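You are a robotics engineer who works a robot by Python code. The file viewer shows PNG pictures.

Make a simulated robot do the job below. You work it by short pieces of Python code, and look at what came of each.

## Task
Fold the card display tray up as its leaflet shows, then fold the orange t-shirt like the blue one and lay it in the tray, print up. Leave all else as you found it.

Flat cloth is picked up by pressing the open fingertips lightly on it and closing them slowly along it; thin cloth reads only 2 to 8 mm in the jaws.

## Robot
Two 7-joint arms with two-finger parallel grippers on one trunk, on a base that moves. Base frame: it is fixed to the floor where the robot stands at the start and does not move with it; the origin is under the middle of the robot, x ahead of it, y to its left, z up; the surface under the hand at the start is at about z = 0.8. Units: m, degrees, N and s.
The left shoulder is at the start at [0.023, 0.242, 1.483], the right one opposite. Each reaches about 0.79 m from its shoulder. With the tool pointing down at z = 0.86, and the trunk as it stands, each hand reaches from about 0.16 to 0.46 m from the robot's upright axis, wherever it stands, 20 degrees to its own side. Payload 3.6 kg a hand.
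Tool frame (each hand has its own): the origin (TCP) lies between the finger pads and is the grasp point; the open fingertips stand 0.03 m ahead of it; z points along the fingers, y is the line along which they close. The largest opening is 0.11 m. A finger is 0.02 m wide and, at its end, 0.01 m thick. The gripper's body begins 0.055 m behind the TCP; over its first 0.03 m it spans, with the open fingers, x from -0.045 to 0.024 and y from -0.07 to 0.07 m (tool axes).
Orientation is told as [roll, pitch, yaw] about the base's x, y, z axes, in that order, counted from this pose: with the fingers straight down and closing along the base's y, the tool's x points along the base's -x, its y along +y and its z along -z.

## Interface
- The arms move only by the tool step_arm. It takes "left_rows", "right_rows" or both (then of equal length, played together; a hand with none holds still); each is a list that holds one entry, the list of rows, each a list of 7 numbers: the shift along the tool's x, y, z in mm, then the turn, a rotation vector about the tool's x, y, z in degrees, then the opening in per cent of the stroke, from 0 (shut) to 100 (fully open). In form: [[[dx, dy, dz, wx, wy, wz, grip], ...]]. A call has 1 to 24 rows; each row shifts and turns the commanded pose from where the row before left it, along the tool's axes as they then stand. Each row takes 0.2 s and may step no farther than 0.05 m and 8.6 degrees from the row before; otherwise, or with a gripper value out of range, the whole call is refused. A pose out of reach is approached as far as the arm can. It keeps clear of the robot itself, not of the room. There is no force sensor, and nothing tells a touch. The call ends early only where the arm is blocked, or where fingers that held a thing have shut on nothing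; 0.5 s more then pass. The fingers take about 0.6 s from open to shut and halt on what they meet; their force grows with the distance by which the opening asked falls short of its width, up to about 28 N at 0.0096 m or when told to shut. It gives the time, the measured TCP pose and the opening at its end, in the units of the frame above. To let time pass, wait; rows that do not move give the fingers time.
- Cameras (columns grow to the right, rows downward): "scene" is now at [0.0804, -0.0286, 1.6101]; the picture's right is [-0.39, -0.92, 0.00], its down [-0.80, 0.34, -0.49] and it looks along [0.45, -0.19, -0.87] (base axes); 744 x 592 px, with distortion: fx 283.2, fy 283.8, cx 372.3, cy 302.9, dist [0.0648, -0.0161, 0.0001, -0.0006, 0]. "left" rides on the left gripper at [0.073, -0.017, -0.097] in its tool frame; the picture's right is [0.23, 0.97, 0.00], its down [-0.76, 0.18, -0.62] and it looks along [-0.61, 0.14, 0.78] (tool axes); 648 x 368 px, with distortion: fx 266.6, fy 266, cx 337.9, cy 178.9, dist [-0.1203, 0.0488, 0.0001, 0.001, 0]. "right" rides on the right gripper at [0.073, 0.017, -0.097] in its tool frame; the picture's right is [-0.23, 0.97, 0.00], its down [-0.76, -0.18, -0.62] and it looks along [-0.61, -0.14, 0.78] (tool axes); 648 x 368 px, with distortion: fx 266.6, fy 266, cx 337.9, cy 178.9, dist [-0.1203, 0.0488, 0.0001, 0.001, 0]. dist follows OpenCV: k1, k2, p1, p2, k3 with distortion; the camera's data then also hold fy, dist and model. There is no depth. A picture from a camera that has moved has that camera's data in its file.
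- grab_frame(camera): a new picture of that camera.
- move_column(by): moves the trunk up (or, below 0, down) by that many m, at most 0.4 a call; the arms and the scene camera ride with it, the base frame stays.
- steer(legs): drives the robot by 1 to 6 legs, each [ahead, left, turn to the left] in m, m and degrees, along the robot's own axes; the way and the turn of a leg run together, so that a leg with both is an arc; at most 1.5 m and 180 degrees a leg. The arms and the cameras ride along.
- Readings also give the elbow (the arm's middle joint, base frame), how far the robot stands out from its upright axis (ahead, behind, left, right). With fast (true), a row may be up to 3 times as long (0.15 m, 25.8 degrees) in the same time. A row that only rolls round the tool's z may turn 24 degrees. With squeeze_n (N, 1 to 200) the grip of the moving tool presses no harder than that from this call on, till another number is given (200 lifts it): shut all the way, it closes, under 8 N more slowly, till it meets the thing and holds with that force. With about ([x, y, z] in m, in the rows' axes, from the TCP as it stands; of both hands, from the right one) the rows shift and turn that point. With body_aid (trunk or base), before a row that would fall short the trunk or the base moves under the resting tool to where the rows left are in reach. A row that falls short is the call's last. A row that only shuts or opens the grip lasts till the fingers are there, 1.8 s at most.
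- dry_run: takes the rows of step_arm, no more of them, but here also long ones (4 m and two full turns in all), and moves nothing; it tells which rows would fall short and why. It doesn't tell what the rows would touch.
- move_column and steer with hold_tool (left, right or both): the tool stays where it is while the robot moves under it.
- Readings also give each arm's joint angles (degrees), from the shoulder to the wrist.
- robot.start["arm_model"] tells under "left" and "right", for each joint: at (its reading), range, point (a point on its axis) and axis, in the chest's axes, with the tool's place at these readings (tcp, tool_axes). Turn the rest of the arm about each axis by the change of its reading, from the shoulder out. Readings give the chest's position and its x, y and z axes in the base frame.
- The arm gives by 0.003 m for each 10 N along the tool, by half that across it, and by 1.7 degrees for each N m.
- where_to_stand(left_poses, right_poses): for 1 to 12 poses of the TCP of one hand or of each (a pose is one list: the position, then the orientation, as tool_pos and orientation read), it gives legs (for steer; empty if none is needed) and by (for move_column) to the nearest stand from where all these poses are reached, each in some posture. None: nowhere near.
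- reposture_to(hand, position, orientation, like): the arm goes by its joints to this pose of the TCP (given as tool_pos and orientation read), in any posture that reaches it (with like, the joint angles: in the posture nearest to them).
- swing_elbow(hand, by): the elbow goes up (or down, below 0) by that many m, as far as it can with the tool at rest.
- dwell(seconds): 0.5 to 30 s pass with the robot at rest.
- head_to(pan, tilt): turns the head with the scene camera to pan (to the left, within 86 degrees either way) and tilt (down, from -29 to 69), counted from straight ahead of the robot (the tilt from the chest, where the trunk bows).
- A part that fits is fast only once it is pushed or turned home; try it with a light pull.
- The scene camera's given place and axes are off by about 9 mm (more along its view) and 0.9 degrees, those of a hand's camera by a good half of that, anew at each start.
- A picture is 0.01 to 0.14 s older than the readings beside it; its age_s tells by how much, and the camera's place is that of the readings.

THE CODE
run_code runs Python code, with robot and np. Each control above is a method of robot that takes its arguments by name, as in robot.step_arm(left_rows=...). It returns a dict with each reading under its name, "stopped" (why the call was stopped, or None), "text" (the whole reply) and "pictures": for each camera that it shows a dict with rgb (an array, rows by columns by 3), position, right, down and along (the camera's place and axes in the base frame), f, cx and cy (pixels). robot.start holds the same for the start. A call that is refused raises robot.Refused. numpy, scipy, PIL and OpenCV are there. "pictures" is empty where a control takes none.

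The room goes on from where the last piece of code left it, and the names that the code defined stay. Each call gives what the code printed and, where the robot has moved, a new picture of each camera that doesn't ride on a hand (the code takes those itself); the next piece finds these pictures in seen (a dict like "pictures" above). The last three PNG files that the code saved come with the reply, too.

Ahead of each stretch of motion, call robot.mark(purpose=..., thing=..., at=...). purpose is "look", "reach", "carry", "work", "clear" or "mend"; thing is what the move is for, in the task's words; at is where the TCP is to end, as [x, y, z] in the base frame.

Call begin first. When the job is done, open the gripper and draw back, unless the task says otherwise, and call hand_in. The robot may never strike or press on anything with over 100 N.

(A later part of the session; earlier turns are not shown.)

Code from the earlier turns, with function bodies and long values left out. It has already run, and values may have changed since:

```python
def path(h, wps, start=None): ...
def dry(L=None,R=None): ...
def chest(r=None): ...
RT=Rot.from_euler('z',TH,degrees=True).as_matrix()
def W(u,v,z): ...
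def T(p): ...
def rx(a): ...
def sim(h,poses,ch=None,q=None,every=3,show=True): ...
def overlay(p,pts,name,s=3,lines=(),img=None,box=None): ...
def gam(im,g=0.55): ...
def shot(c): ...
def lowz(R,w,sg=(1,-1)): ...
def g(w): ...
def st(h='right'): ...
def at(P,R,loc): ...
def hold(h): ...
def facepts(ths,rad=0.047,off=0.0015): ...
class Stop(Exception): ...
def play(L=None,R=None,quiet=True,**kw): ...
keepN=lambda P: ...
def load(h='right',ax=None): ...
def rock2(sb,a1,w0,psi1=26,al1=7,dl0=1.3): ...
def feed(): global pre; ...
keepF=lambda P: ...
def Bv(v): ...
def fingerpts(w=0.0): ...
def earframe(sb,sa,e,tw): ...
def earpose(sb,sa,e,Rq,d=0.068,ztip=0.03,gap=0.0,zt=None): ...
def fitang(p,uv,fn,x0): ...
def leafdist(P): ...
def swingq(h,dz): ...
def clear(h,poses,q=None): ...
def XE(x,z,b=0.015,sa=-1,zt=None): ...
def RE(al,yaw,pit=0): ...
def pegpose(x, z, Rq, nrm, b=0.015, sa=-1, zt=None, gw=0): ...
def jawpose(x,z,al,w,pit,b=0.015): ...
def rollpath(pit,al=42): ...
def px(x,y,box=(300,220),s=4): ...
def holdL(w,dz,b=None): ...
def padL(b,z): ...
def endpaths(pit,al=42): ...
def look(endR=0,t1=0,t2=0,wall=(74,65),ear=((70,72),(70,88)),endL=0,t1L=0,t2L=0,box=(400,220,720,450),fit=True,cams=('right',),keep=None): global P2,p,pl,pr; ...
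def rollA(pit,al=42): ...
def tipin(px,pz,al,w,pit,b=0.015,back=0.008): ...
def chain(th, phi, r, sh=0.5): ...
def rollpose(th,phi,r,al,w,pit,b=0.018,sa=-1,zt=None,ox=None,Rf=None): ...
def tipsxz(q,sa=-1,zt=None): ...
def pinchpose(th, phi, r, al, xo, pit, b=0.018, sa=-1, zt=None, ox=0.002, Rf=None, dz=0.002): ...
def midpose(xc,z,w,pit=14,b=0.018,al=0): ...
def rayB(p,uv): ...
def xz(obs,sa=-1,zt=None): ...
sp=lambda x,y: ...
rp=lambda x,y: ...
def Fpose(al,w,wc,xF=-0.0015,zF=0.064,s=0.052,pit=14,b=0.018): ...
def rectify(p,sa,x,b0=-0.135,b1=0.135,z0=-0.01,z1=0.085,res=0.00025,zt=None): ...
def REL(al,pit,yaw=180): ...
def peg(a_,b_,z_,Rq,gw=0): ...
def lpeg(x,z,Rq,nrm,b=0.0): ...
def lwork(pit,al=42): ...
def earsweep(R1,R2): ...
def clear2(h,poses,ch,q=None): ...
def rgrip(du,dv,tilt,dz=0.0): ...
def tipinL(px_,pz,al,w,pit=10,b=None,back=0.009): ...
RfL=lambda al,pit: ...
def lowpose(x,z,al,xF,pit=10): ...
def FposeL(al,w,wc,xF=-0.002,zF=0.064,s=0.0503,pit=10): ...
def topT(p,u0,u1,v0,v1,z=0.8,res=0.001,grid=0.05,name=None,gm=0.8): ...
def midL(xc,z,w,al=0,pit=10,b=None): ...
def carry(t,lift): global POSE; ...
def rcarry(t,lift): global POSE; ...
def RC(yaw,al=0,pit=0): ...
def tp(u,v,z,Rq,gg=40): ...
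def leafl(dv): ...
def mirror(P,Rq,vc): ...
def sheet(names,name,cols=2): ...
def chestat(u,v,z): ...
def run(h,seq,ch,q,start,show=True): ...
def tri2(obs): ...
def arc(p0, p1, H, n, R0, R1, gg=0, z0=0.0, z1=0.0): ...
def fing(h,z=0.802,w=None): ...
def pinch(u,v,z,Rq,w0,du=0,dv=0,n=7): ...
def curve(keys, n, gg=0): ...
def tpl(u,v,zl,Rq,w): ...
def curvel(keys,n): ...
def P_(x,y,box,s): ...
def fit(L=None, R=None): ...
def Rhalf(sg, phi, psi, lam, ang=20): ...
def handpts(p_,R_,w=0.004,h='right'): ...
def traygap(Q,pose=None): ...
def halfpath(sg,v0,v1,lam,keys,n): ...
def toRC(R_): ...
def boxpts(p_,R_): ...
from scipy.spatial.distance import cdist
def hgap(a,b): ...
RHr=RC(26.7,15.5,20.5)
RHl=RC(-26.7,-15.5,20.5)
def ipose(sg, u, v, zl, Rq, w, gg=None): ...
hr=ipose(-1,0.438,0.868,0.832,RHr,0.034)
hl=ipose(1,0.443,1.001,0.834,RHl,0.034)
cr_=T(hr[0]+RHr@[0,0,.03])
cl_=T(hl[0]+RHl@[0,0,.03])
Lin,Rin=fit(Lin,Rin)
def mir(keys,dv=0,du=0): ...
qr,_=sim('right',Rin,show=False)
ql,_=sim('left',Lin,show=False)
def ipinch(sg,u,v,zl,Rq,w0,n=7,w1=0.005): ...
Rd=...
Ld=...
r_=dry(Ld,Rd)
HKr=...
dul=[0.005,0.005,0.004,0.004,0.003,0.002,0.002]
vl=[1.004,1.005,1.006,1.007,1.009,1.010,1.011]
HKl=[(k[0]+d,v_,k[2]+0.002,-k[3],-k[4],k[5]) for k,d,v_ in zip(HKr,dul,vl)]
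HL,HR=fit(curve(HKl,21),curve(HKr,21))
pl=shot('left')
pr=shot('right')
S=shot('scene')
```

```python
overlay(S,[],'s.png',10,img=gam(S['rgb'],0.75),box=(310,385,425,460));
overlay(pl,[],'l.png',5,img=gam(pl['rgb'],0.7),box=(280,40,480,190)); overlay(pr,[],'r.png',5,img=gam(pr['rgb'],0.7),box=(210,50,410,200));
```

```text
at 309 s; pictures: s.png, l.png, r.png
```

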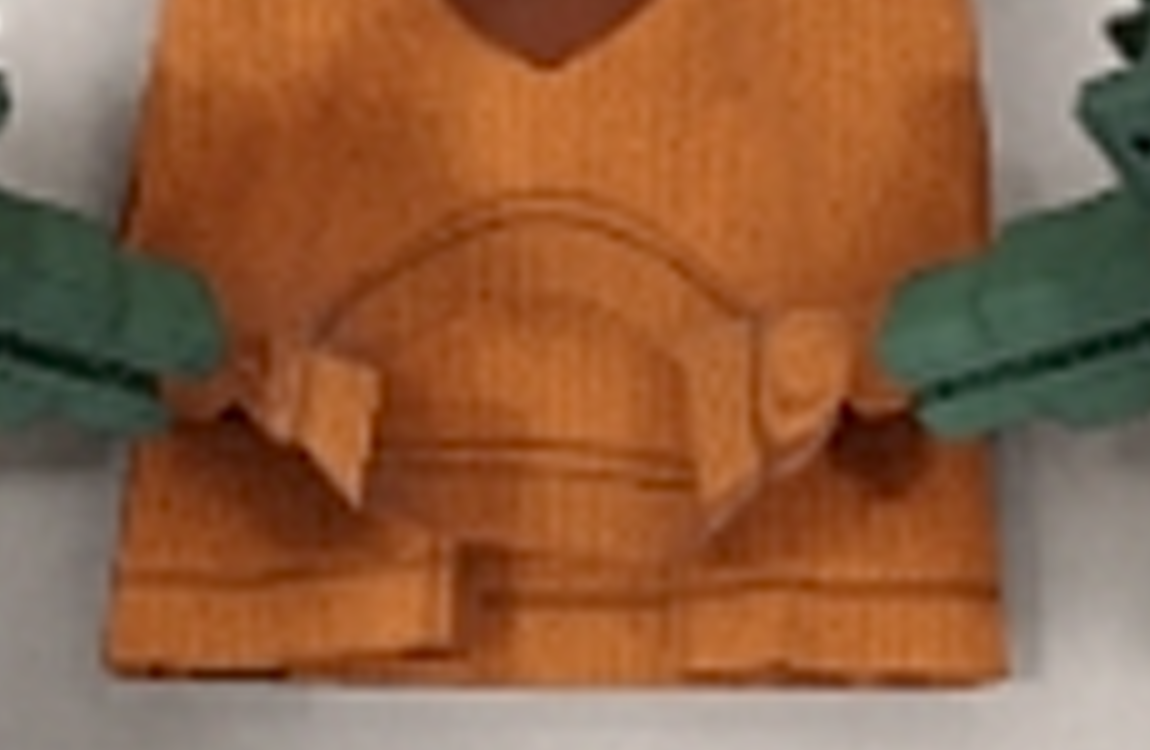

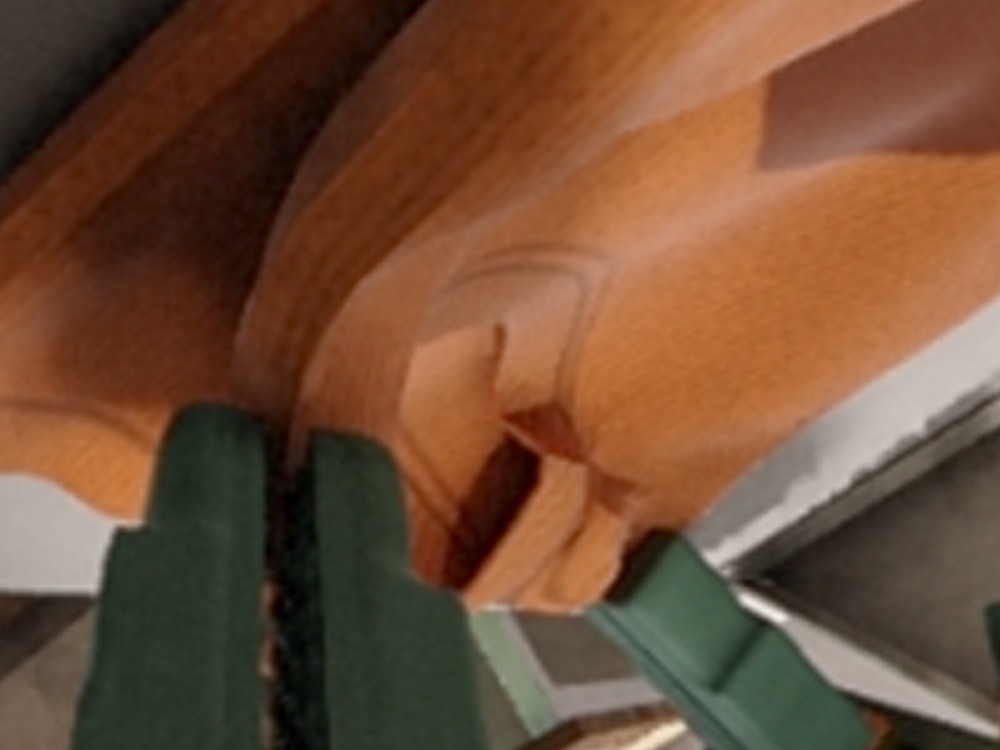

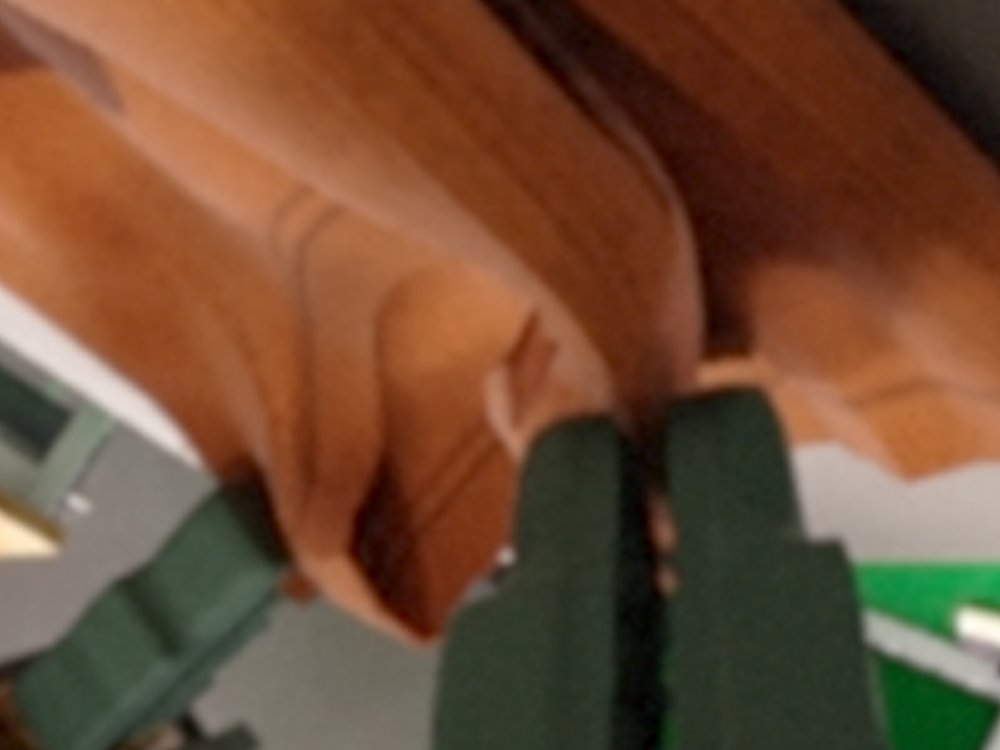

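```python
HR2=curve([(0.09,0.870,0.848,146,45,-3),(0.072,0.864,0.840,157,42,-5),(0.057,0.861,0.829,166,39,-6)],5)
HL2=curve([(0.092,1.011,0.850,-146,-45,-3),(0.074,1.017,0.842,-157,-42,-5),(0.059,1.020,0.831,-166,-39,-6)],5)
HL2,HR2=fit(HL2,HR2); r_=dry(HL2,HR2)
if 'every row is in reach' in r_['text']:
    robot.mark(purpose='work',thing='orange t-shirt: fold in half, collar onto hem',at=HR2[-1][0].tolist())
    r=play(HL2,HR2,quiet=False)
    pl=shot('left'); pr=shot('right'); S=shot('scene')
    overlay(pl,[],'l.png',1.5,img=gam(pl['rgb'],0.7)); overlay(pr,[],'r.png',1.5,img=gam(pr['rgb'],0.7)); im=topT(S,-0.02,0.30,0.75,1.15,z=0.818,res=0.0004,name='t.png')
```

```text
every row is in reach
stopped: None t 310.3 chest [-0.129  0.927  1.292]
  left [0.0627 1.0389 0.8539] [  37.4  -13.2 -172.6] w 0.0036 err mm [ 0.6  0.1 -0.3] deg 0.2 elb [0.08 1.39 1.18] q [  68   48 -128  121   52  -21  -75]
  right [0.0601 0.8427 0.8524] [-37.1 -13.4 172.4] w 0.0031 err mm [-0.   0.5  0.2] deg 0.4 elb [0.08 0.48 1.15] q [  60   47 -118  121   53  -28  -73]
at 310 s; pictures: scene, l.png, r.png, t.png
```

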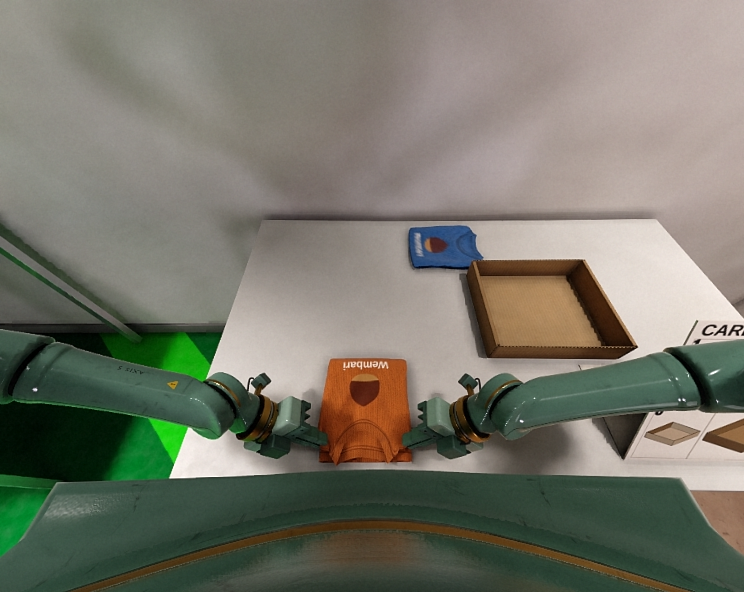

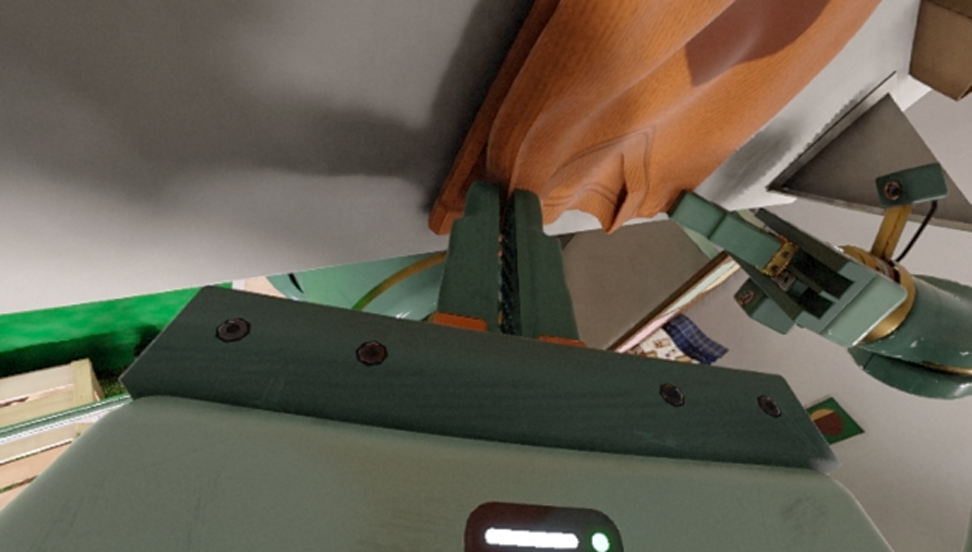

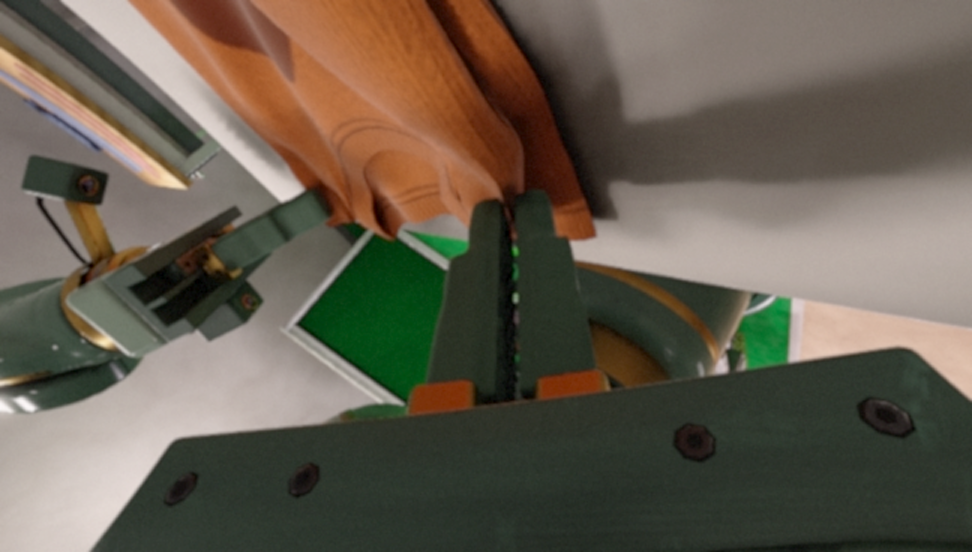

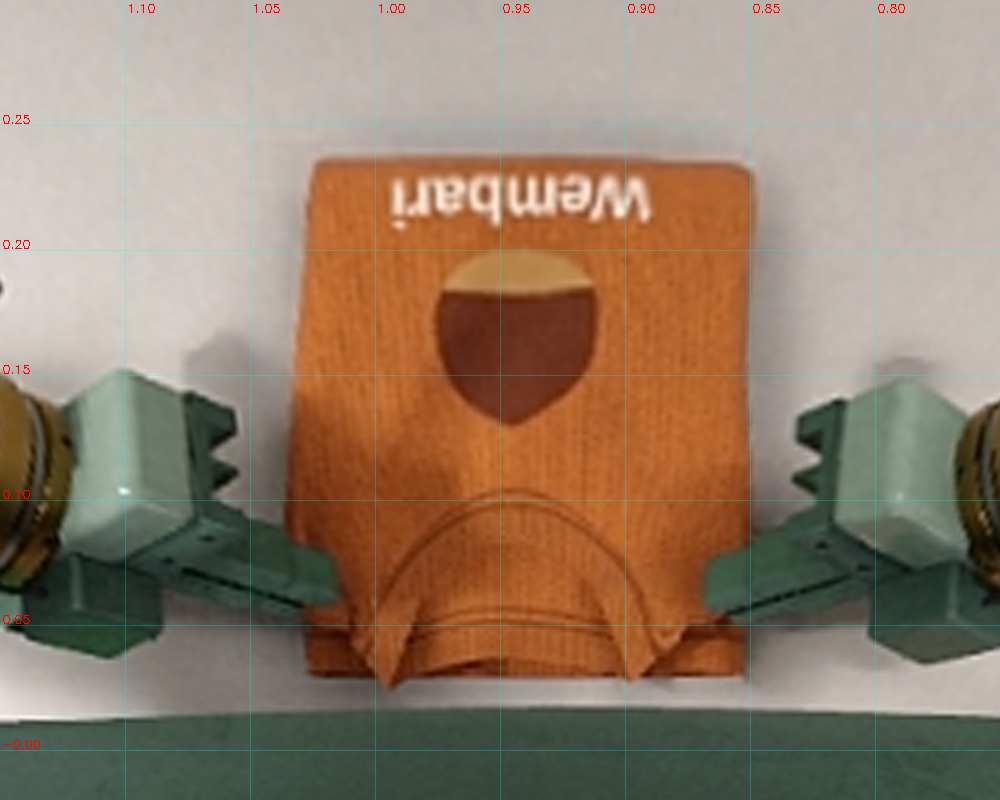

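```python
Kr=[(0.057,0.861,0.829,166,39,-6,0.0),(0.050,0.857,0.827,169,39,-6,0.0),(0.050,0.860,0.830,169,39,-6,0.013),(0.050,0.860,0.834,169,39,-6,0.024),(0.053,0.835,0.848,168,38,-6,0.027),(0.07,0.80,0.88,160,33,-4,0.03),(0.12,0.765,0.915,146,26,0,0.03)]
Kl=[(k[0]+0.002,1.878-k[1],k[2]+0.002,-k[3],-k[4],k[5],k[6]) for k in Kr]; Kl[0]=(0.059,1.020,0.831,-166,-39,-6,0.0)
Lo,Ro=fit(curve(Kl,12),curve(Kr,12)); r_=dry(Lo,Ro); clear2('right',Ro,chest())
if 'every row is in reach' in r_['text']:
    robot.mark(purpose='clear',thing='orange t-shirt: let go of the shoulders',at=Ro[-1][0].tolist())
    r=play(Lo,Ro,quiet=False)
    pl=shot('left'); pr=shot('right'); S=shot('scene')
    overlay(pl,[],'l.png',1.5,img=gam(pl['rgb'],0.7)); overlay(pr,[],'r.png',1.5,img=gam(pr['rgb'],0.7)); im=topT(S,-0.02,0.30,0.75,1.15,z=0.818,res=0.0004,name='t.png')
```

```text
every row is in reach
  leaflet dist 0.153 at elb [0.07 0.47 1.15] ikerr 0.0000 last q [  75.   65. -112.  134.   77.  -51.  -59.]
stopped: None t 313.5 chest [-0.129  0.928  1.292]
  left [0.1226 1.1272 0.9433] [  22.3  -14.1 -148.7] w 0.0296 err mm [ 0.6  1.  -0.7] deg 0.3 elb [0.03 1.45 1.25] q [  84   67 -121  133   80  -46  -67]
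  right [0.1195 0.7517 0.9421] [-22.  -14.2 148.7] w 0.0303 err mm [-0.5 -0.2  0.1] deg 0.1 elb [0.05 0.42 1.24] q [  82   63 -120  134   75  -48  -58]
at 313 s; pictures: scene, l.png, r.png, t.png
```

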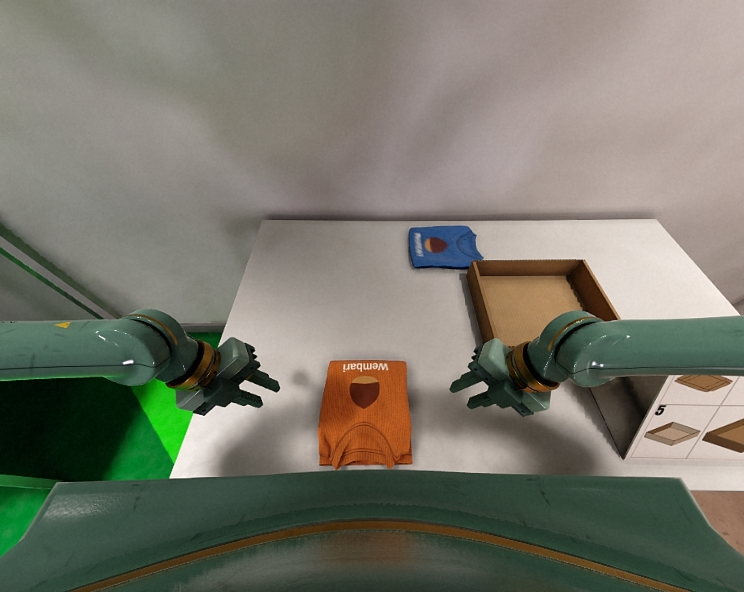

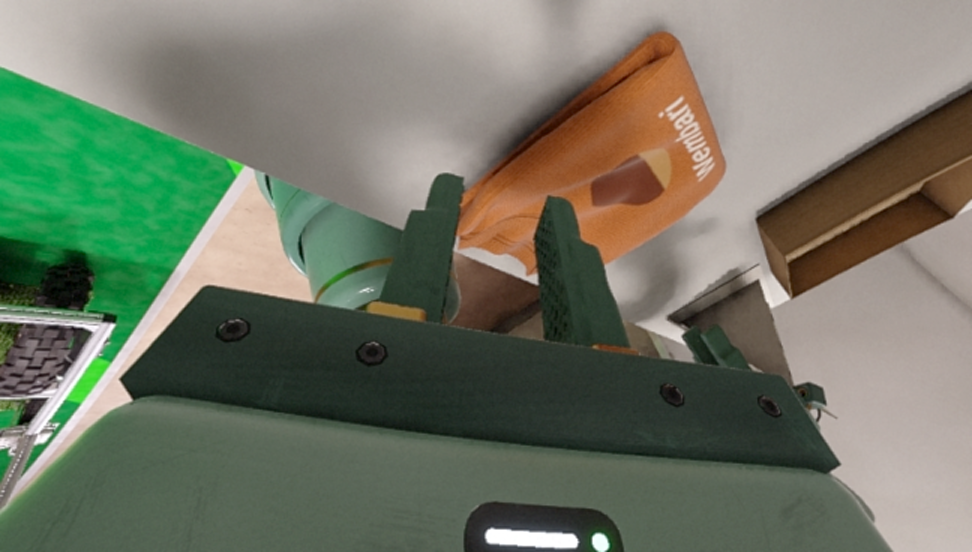

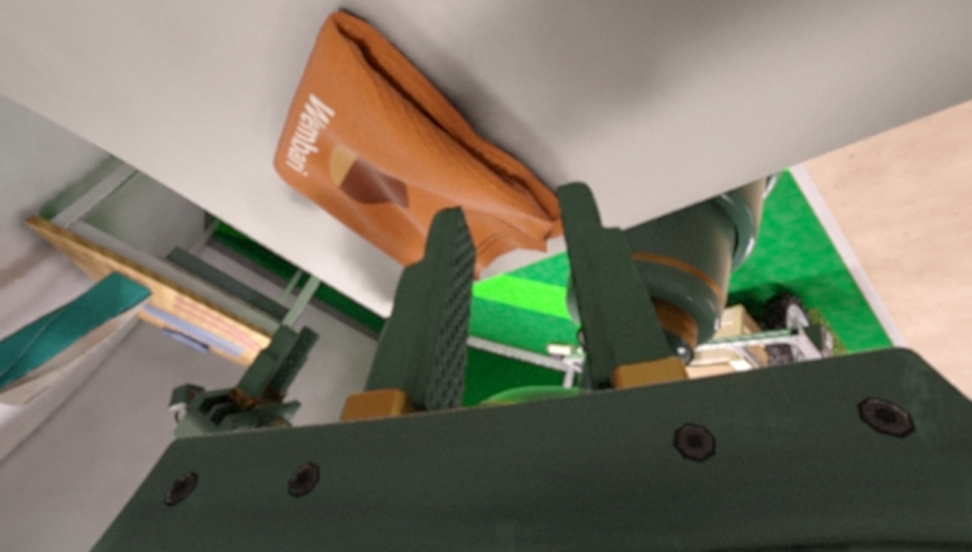

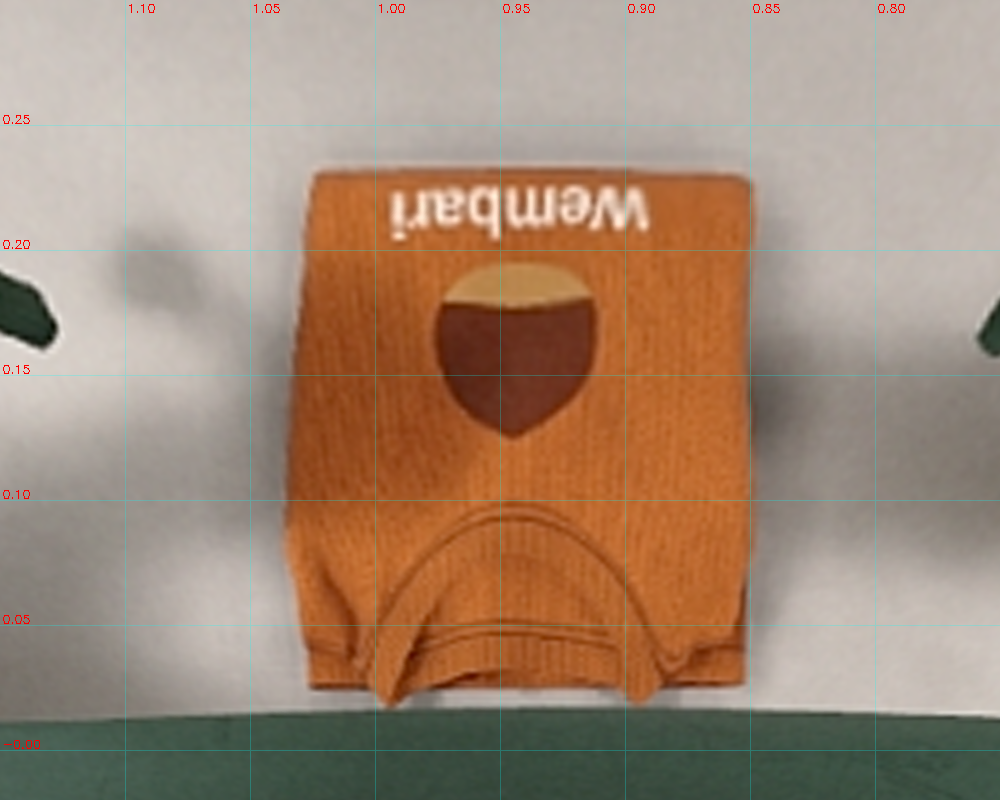

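```python
RW=RC(0,0,16)
Rin=curve([(0.12,0.765,0.915,146,26,0,0.03),(0.20,0.72,0.935,98,17,6,0.03),(0.275,0.672,0.925,49,8,11,0.03),(0.305,0.6468,0.885,0,0,16,0.03)],18)
Lin=curve([(0.122,1.113,0.917,-146,-26,0,0.03),(0.135,1.15,0.92,-104,-23,3,0.034),(0.145,1.175,0.92,-62,-20,6,0.04),(0.15,1.185,0.915,-20,-17,9,0.046)],18)
Lin,Rin=fit(Lin,Rin); print(len(Rin))
q,_=sim('right',Rin,every=6); clear2('right',Rin,chest()); print('tray',round(min(traygap(handpts(p_,R_)) for p_,R_,_ in Rin),3))
SL=path('right',[tp(0.305,0.6468,0.838,RW,0),tp(0.305,1.05,0.84,RW,0)],start=Rin[-1]); sim('right',SL,q=q,every=3)
print('gap',round(hgap(SL[-1],Lin[-1]),3),round(cdist(handpts(*SL[-1][:2]),handpts(*Lin[-1][:2],h='left')).min(),3))
r_=dry(Lin[::2]+[Lin[-1]],Rin[::2]+[Rin[-1]]+SL)
robot.mark(purpose='reach',thing='card display tray: left end wall',at=Rin[-1][0].tolist())
r=play(Lin,Rin,quiet=False)
pr=shot('right'); overlay(pr,[],'r.png',2,lines=fing('right',0.865),img=gam(pr['rgb'],0.7));
```

```text
18
0 [0.133 0.745 0.948] q [  83   64 -118  133   78  -50  -51] err 0.0000 elb [0.05 0.42 1.25] wr [0.13 0.67 1.12]
6 [0.21  0.704 0.963] q [  87   63 -113  125   86  -60   -6] err 0.0000 elb [0.06 0.42 1.26] wr [0.19 0.65 1.15]
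12 [0.276 0.663 0.951] q [  85   59 -110  113   84  -65   39] err 0.0000 elb [0.07 0.43 1.25] wr [0.24 0.64 1.14]
17 [0.297 0.647 0.914] q [  79   55 -108  107   73  -66   84] err 0.0000 elb [0.08 0.45 1.23] wr [0.24 0.65 1.1 ]
  leaflet dist 0.146 at elb [0.08 0.45 1.23] ikerr 0.0000 last q [  79.   55. -108.  107.   73.  -66.   84.]
tray 0.094
0 [0.297 0.647 0.89 ] q [  76   54 -108  104   70  -63   83] err 0.0000 elb [0.09 0.45 1.22] wr [0.24 0.65 1.07]
3 [0.297 0.736 0.867] q [  72   40 -106  100   67  -70   96] err 0.0000 elb [0.13 0.51 1.19] wr [0.24 0.74 1.05]
6 [0.297 0.871 0.868] q [  70   19 -105   90   72  -79  108] err 0.0000 elb [0.17 0.61 1.16] wr [0.24 0.87 1.05]
9 [0.297 1.005 0.869] q [  68   -5 -102   67   76  -83  108] err 0.0000 elb [0.17 0.74 1.15] wr [0.24 1.01 1.05]
10 [0.297 1.05  0.869] q [  66  -15 -100   54   76  -82  104] err 0.0000 elb [0.15 0.79 1.15] wr [0.24 1.05 1.05]
gap 0.087 0.071
every row is in reach
stopped: None t 317.6 chest [-0.129  0.928  1.293]
  left [0.1457 1.1946 0.9424] [-13.5 -13.9 -17. ] w 0.0447 err mm [ 0.4  0.9 -0.9] deg 0.2 elb [-0.02  1.47  1.26] q [  80   77 -115  133   73  -54   59]
  right [0.2968 0.6472 0.9139] [ -0.2 -15.9  -0.2] w 0.0303 err mm [0.  0.4 0.1] deg 0.3 elb [0.09 0.45 1.24] q [  83   54 -113  107   73  -64   85]
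at 318 s; pictures: scene, r.png
```

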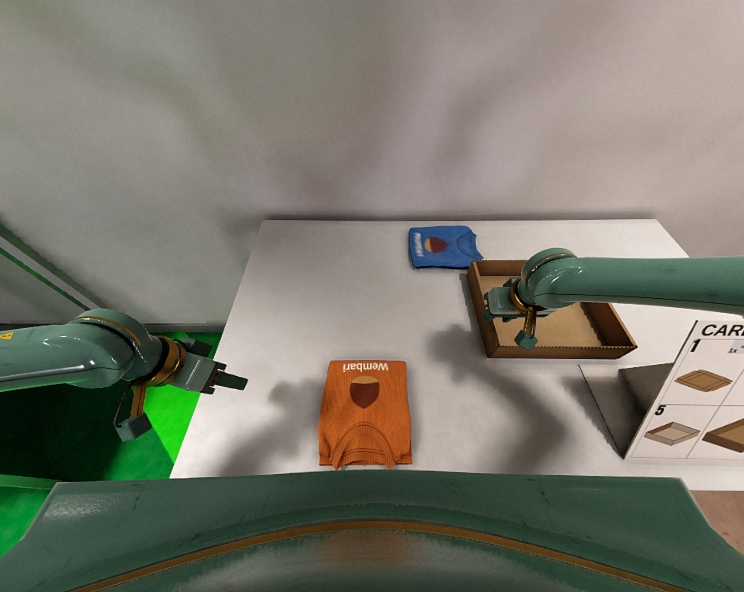

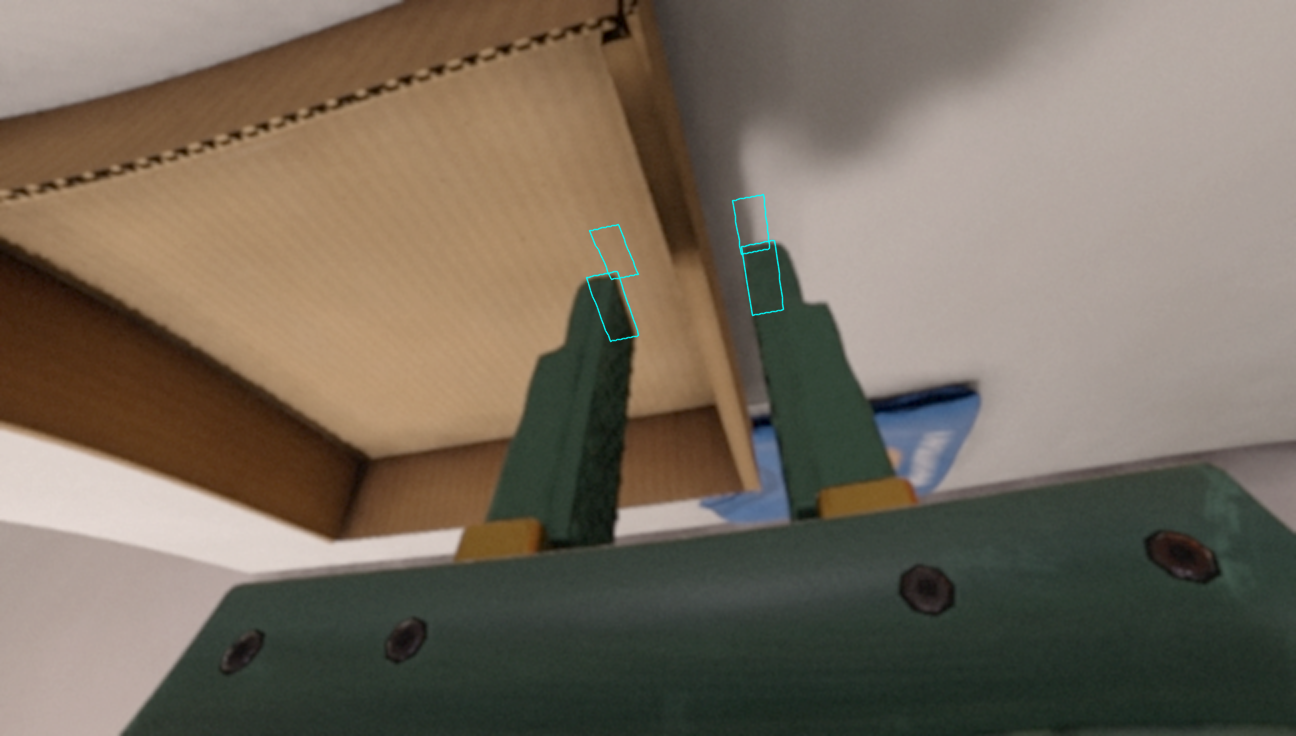

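```python
Rd=path('right',[(*tp(0.305,0.6503,0.868,RW,g(0.03)),1),(*tp(0.305,0.6503,0.836,RW,g(0.024)),3),(*tp(0.305,0.6503,0.836,RW,0),1)])
robot.mark(purpose='reach',thing='card display tray: left end wall',at=Rd[-1][0].tolist())
r=play(None,Rd,squeeze_n=14); st('right')
pr=shot('right'); S=shot('scene'); overlay(pr,[],'r.png',1.5,img=gam(pr['rgb'],0.7)); im=topT(S,0.1,0.62,0.25,1.15,z=0.801,res=0.0008,name='t.png')
```

```text
w 0.0092 err [-0.5  0.2  0.5] tip [np.float64(0.8337), np.float64(0.8337)] rot [-0.3  0.2 -0.2] t 320.0
at 320 s; pictures: scene, r.png, t.png
```

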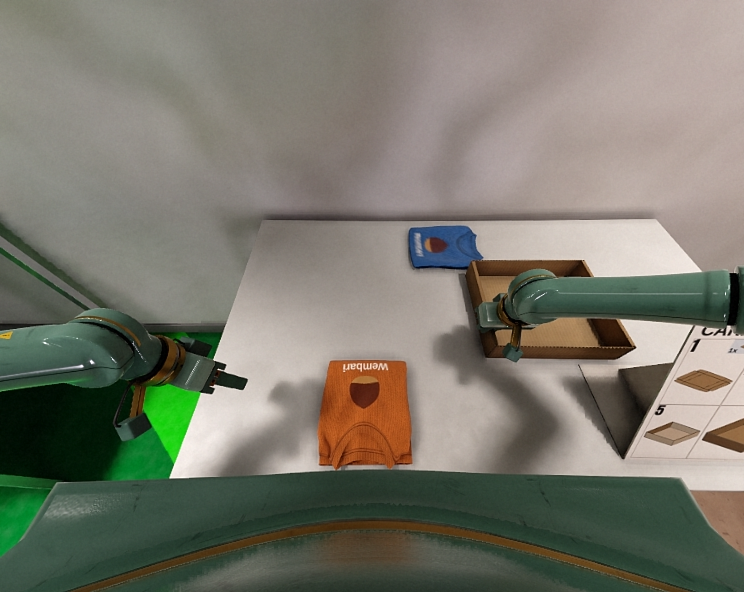

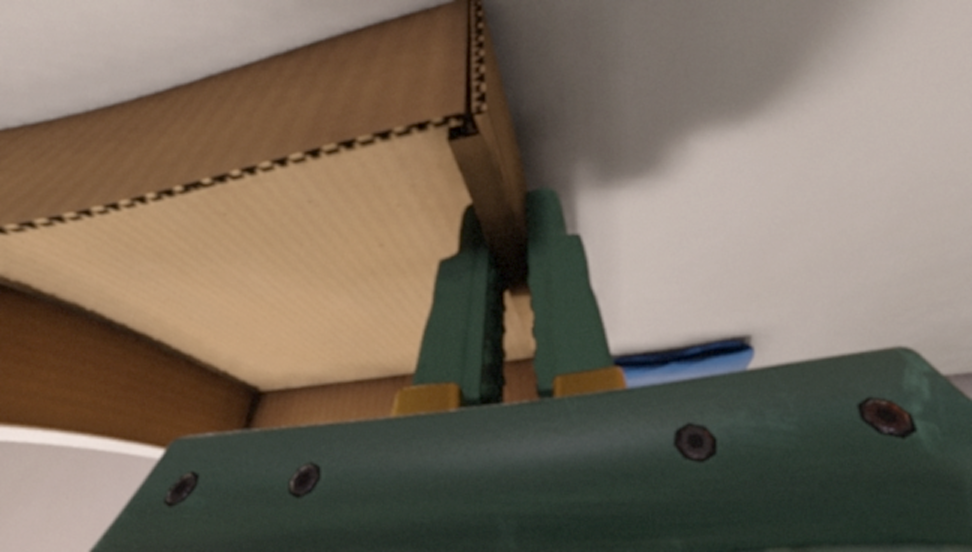

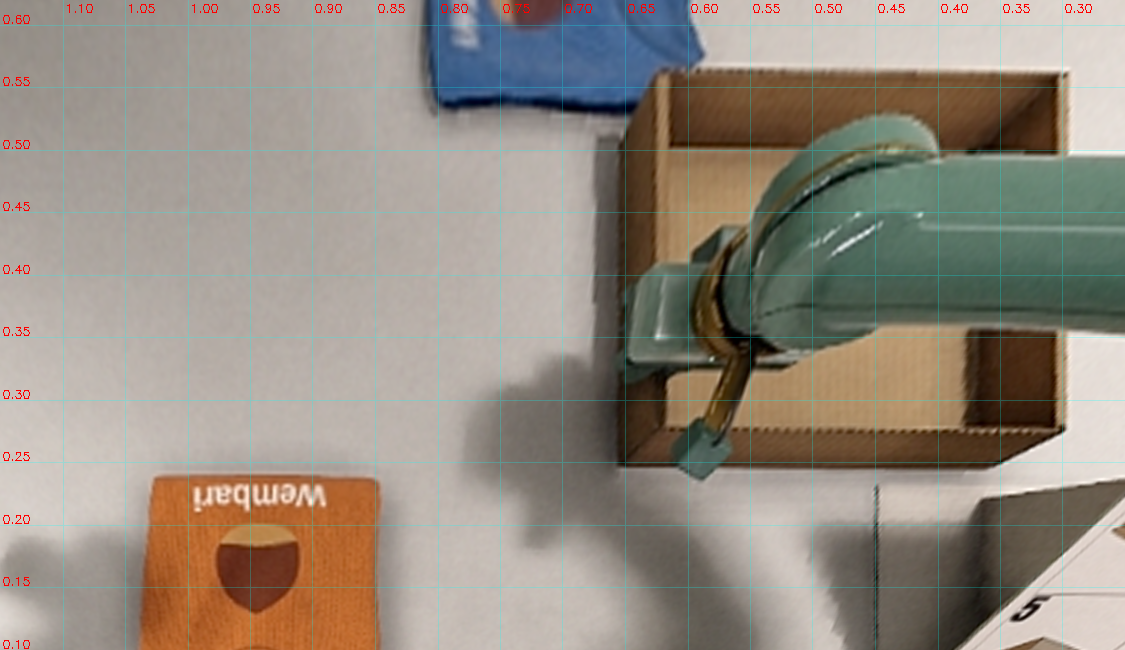

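```python
SL=curve([(0.305,0.6503,0.836,0,0,16),(0.308,0.70,0.838,0,0,16),(0.309,0.80,0.838,0,0,16),(0.309,0.91,0.838,0,0,16),(0.309,1.01,0.838,0,0,16),(0.309,1.06,0.8365,0,0,16)],13)
_,SL=fit(None,SL); r_=dry(None,SL)
if 'every row is in reach' in r_['text']:
    robot.mark(purpose='carry',thing='card display tray',at=SL[-1][0].tolist())
    r=play(None,SL,quiet=False)
    pr=shot('right'); pl=shot('left'); S=shot('scene'); overlay(pr,[],'r.png',1.5,img=gam(pr['rgb'],0.7)); overlay(pl,[],'l.png',1.5,img=gam(pl['rgb'],0.7)); im=topT(S,0.0,0.76,0.55,1.25,z=0.801,res=0.0008,name='t.png')
```

```text
every row is in reach
stopped: None t 323.0 chest [-0.129  0.928  1.293]
  left [0.1456 1.195  0.9428] [-13.5 -13.9 -17. ] w 0.0447 err mm [ 0.3  1.3 -0.5] deg 0.2 elb [-0.02  1.47  1.26] q [  80   77 -115  133   73  -54   59]
  right [0.3001 1.0613 0.8671] [ -0.3 -15.7  -0.1] w 0.0092 err mm [-0.6  1.3  1.8] deg 0.5 elb [0.14 0.82 1.16] q [  68  -19 -106   48   81  -77  102]
at 323 s; pictures: scene, r.png, l.png, t.png
```

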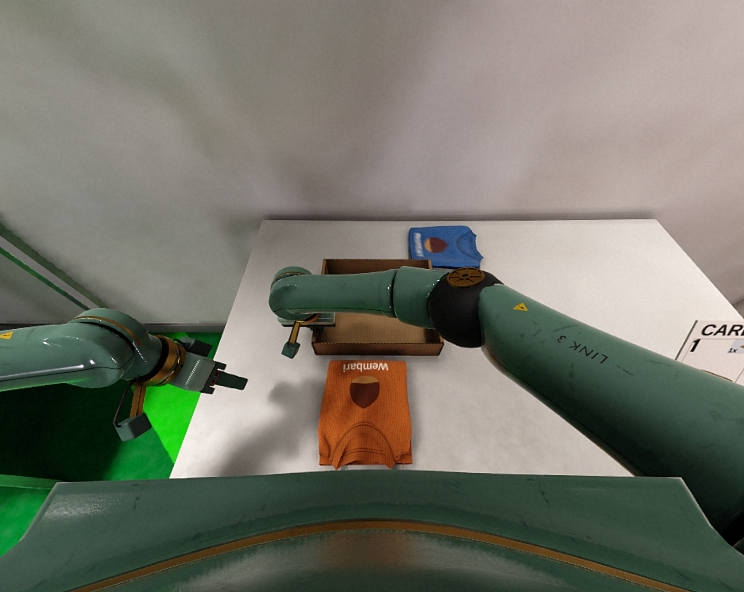

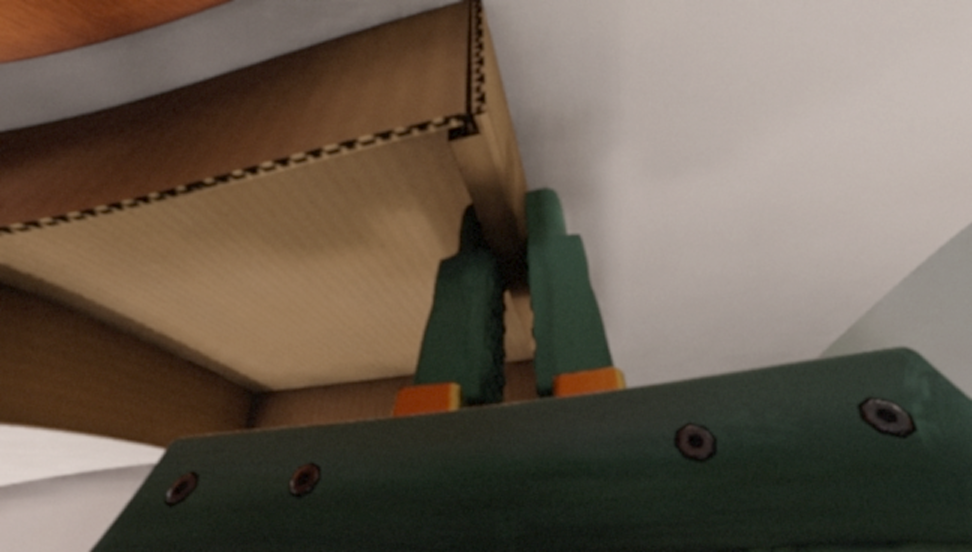

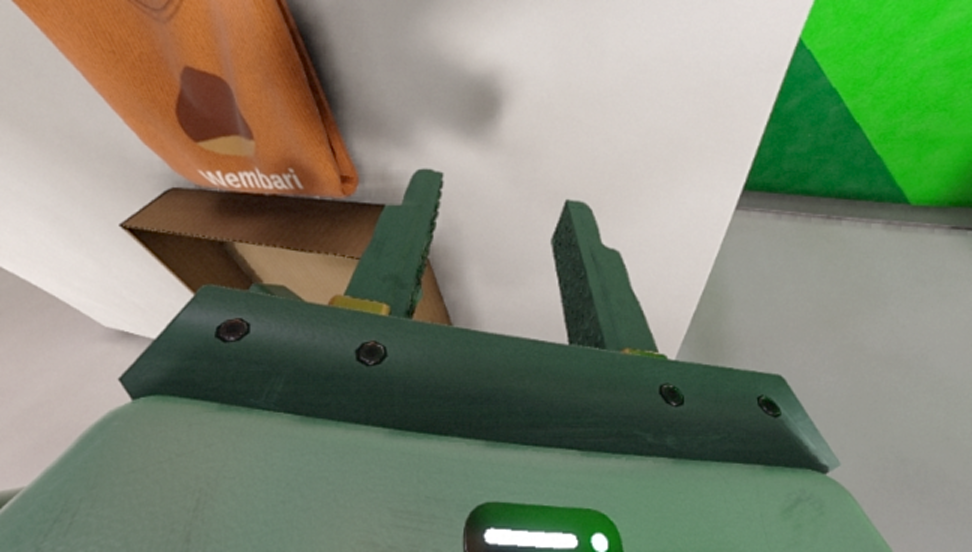

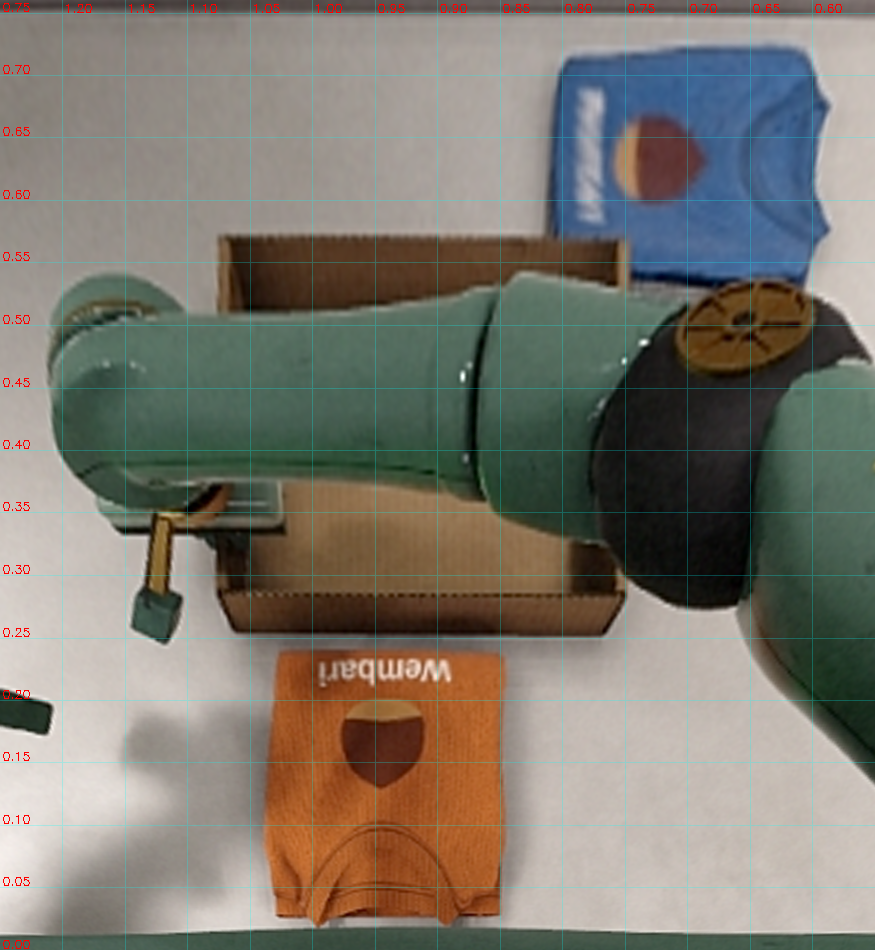

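```python
POSE=[0.383,0.914,0.0]
pr_=toRC(Rhalf(-1,0,7,16,30)); print(pr_,toRC(Rhalf(-1,0,7,28,30)))
RPr=RC(*pr_); RPl=RC(-pr_[0],-pr_[1],pr_[2])
hr=ipose(-1,0.211,0.874,0.848,RPr,0.042); hl=ipose(1,0.213,0.999,0.850,RPl,0.042)
cr_=T(hr[0]+RPr@[0,0,.03]); cl_=T(hl[0]+RPl@[0,0,.03]); print(cr_,cl_)
Rop=path('right',[(*tp(0.309,1.06,0.836,RW,g(0.03)),1)]); Rop+=path('right',[(*tp(0.309,1.06,0.836,RW,g(0.03)),1)],start=Rop[-1])
Rin=curve([(0.309,1.06,0.836,0,0,16,0.03),(0.305,1.056,0.888,2,1,16,0.03),(0.27,0.99,0.905,11,6,14,0.036),(0.228,0.895,0.89,23,12,12,0.042),(*cr_,*pr_,0.042)],12)
Lin=curve([(0.15,1.185,0.915,-20,-17,9,0.046),(0.151,1.184,0.915,-20,-17,9,0.046),(0.17,1.155,0.91,-23,-17,9,0.045),(0.205,1.075,0.89,-27,-16,10,0.043),(*cl_,-pr_[0],-pr_[1],pr_[2],0.042)],12)
Lin,Rin=fit(hold('left')*2+Lin,Rop+Rin); print(len(Rin),'gap',np.round([hgap(a,b) for a,b in zip(Lin,Rin)],2))
a=ipose(-1,0.211,0.874,0.805,RPr,0.012); b=ipose(1,0.213,0.999,0.807,RPl,0.012); print('gap closed',round(hgap(a,b),3),'tray',round(traygap(handpts(*a[:2])),3))
r_=dry(Lin,Rin)
if 'every row is in reach' in r_['text']:
    robot.mark(purpose='reach',thing='orange t-shirt: both corners of the fold edge',at=Rin[-1][0].tolist())
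    r=play(Lin,Rin,quiet=False,squeeze_n=200)
    pl=shot('left'); pr=shot('right'); S=shot('scene')
    overlay(pl,[],'l.png',2,lines=fing('left',0.818),img=gam(pl['rgb'],0.7)); overlay(pr,[],'r.png',2,lines=fing('right',0.816),img=gam(pr['rgb'],0.7));
```

```text
[30.3 14.1 10.4] [32.  20.5 20.7]
[0.22142102 0.85594901 0.84817868] [0.22342102 1.01705099 0.85017868]
14 gap [0.09 0.09 0.08 0.08 0.08 0.07 0.07 0.07 0.07 0.07 0.07 0.06 0.05 0.04]
gap closed 0.015 tray 0.026
every row is in reach
stopped: None t 326.6 chest [-0.129  0.928  1.293]
  left [0.2187 1.0256 0.8785] [ -7.6 -16.1 -28. ] w 0.0417 err mm [ 0.7  1.4 -0.3] deg 0.4 elb [0.14 1.33 1.18] q [  73   35 -111  111   65  -62   78]
  right [0.2155 0.8491 0.8775] [  7.2 -16.   28. ] w 0.0411 err mm [-0.5  0.3  0.7] deg 0.1 elb [0.15 0.54 1.18] q [  73   32 -111  111   64  -63   83]
at 327 s; pictures: scene, l.png, r.png
```

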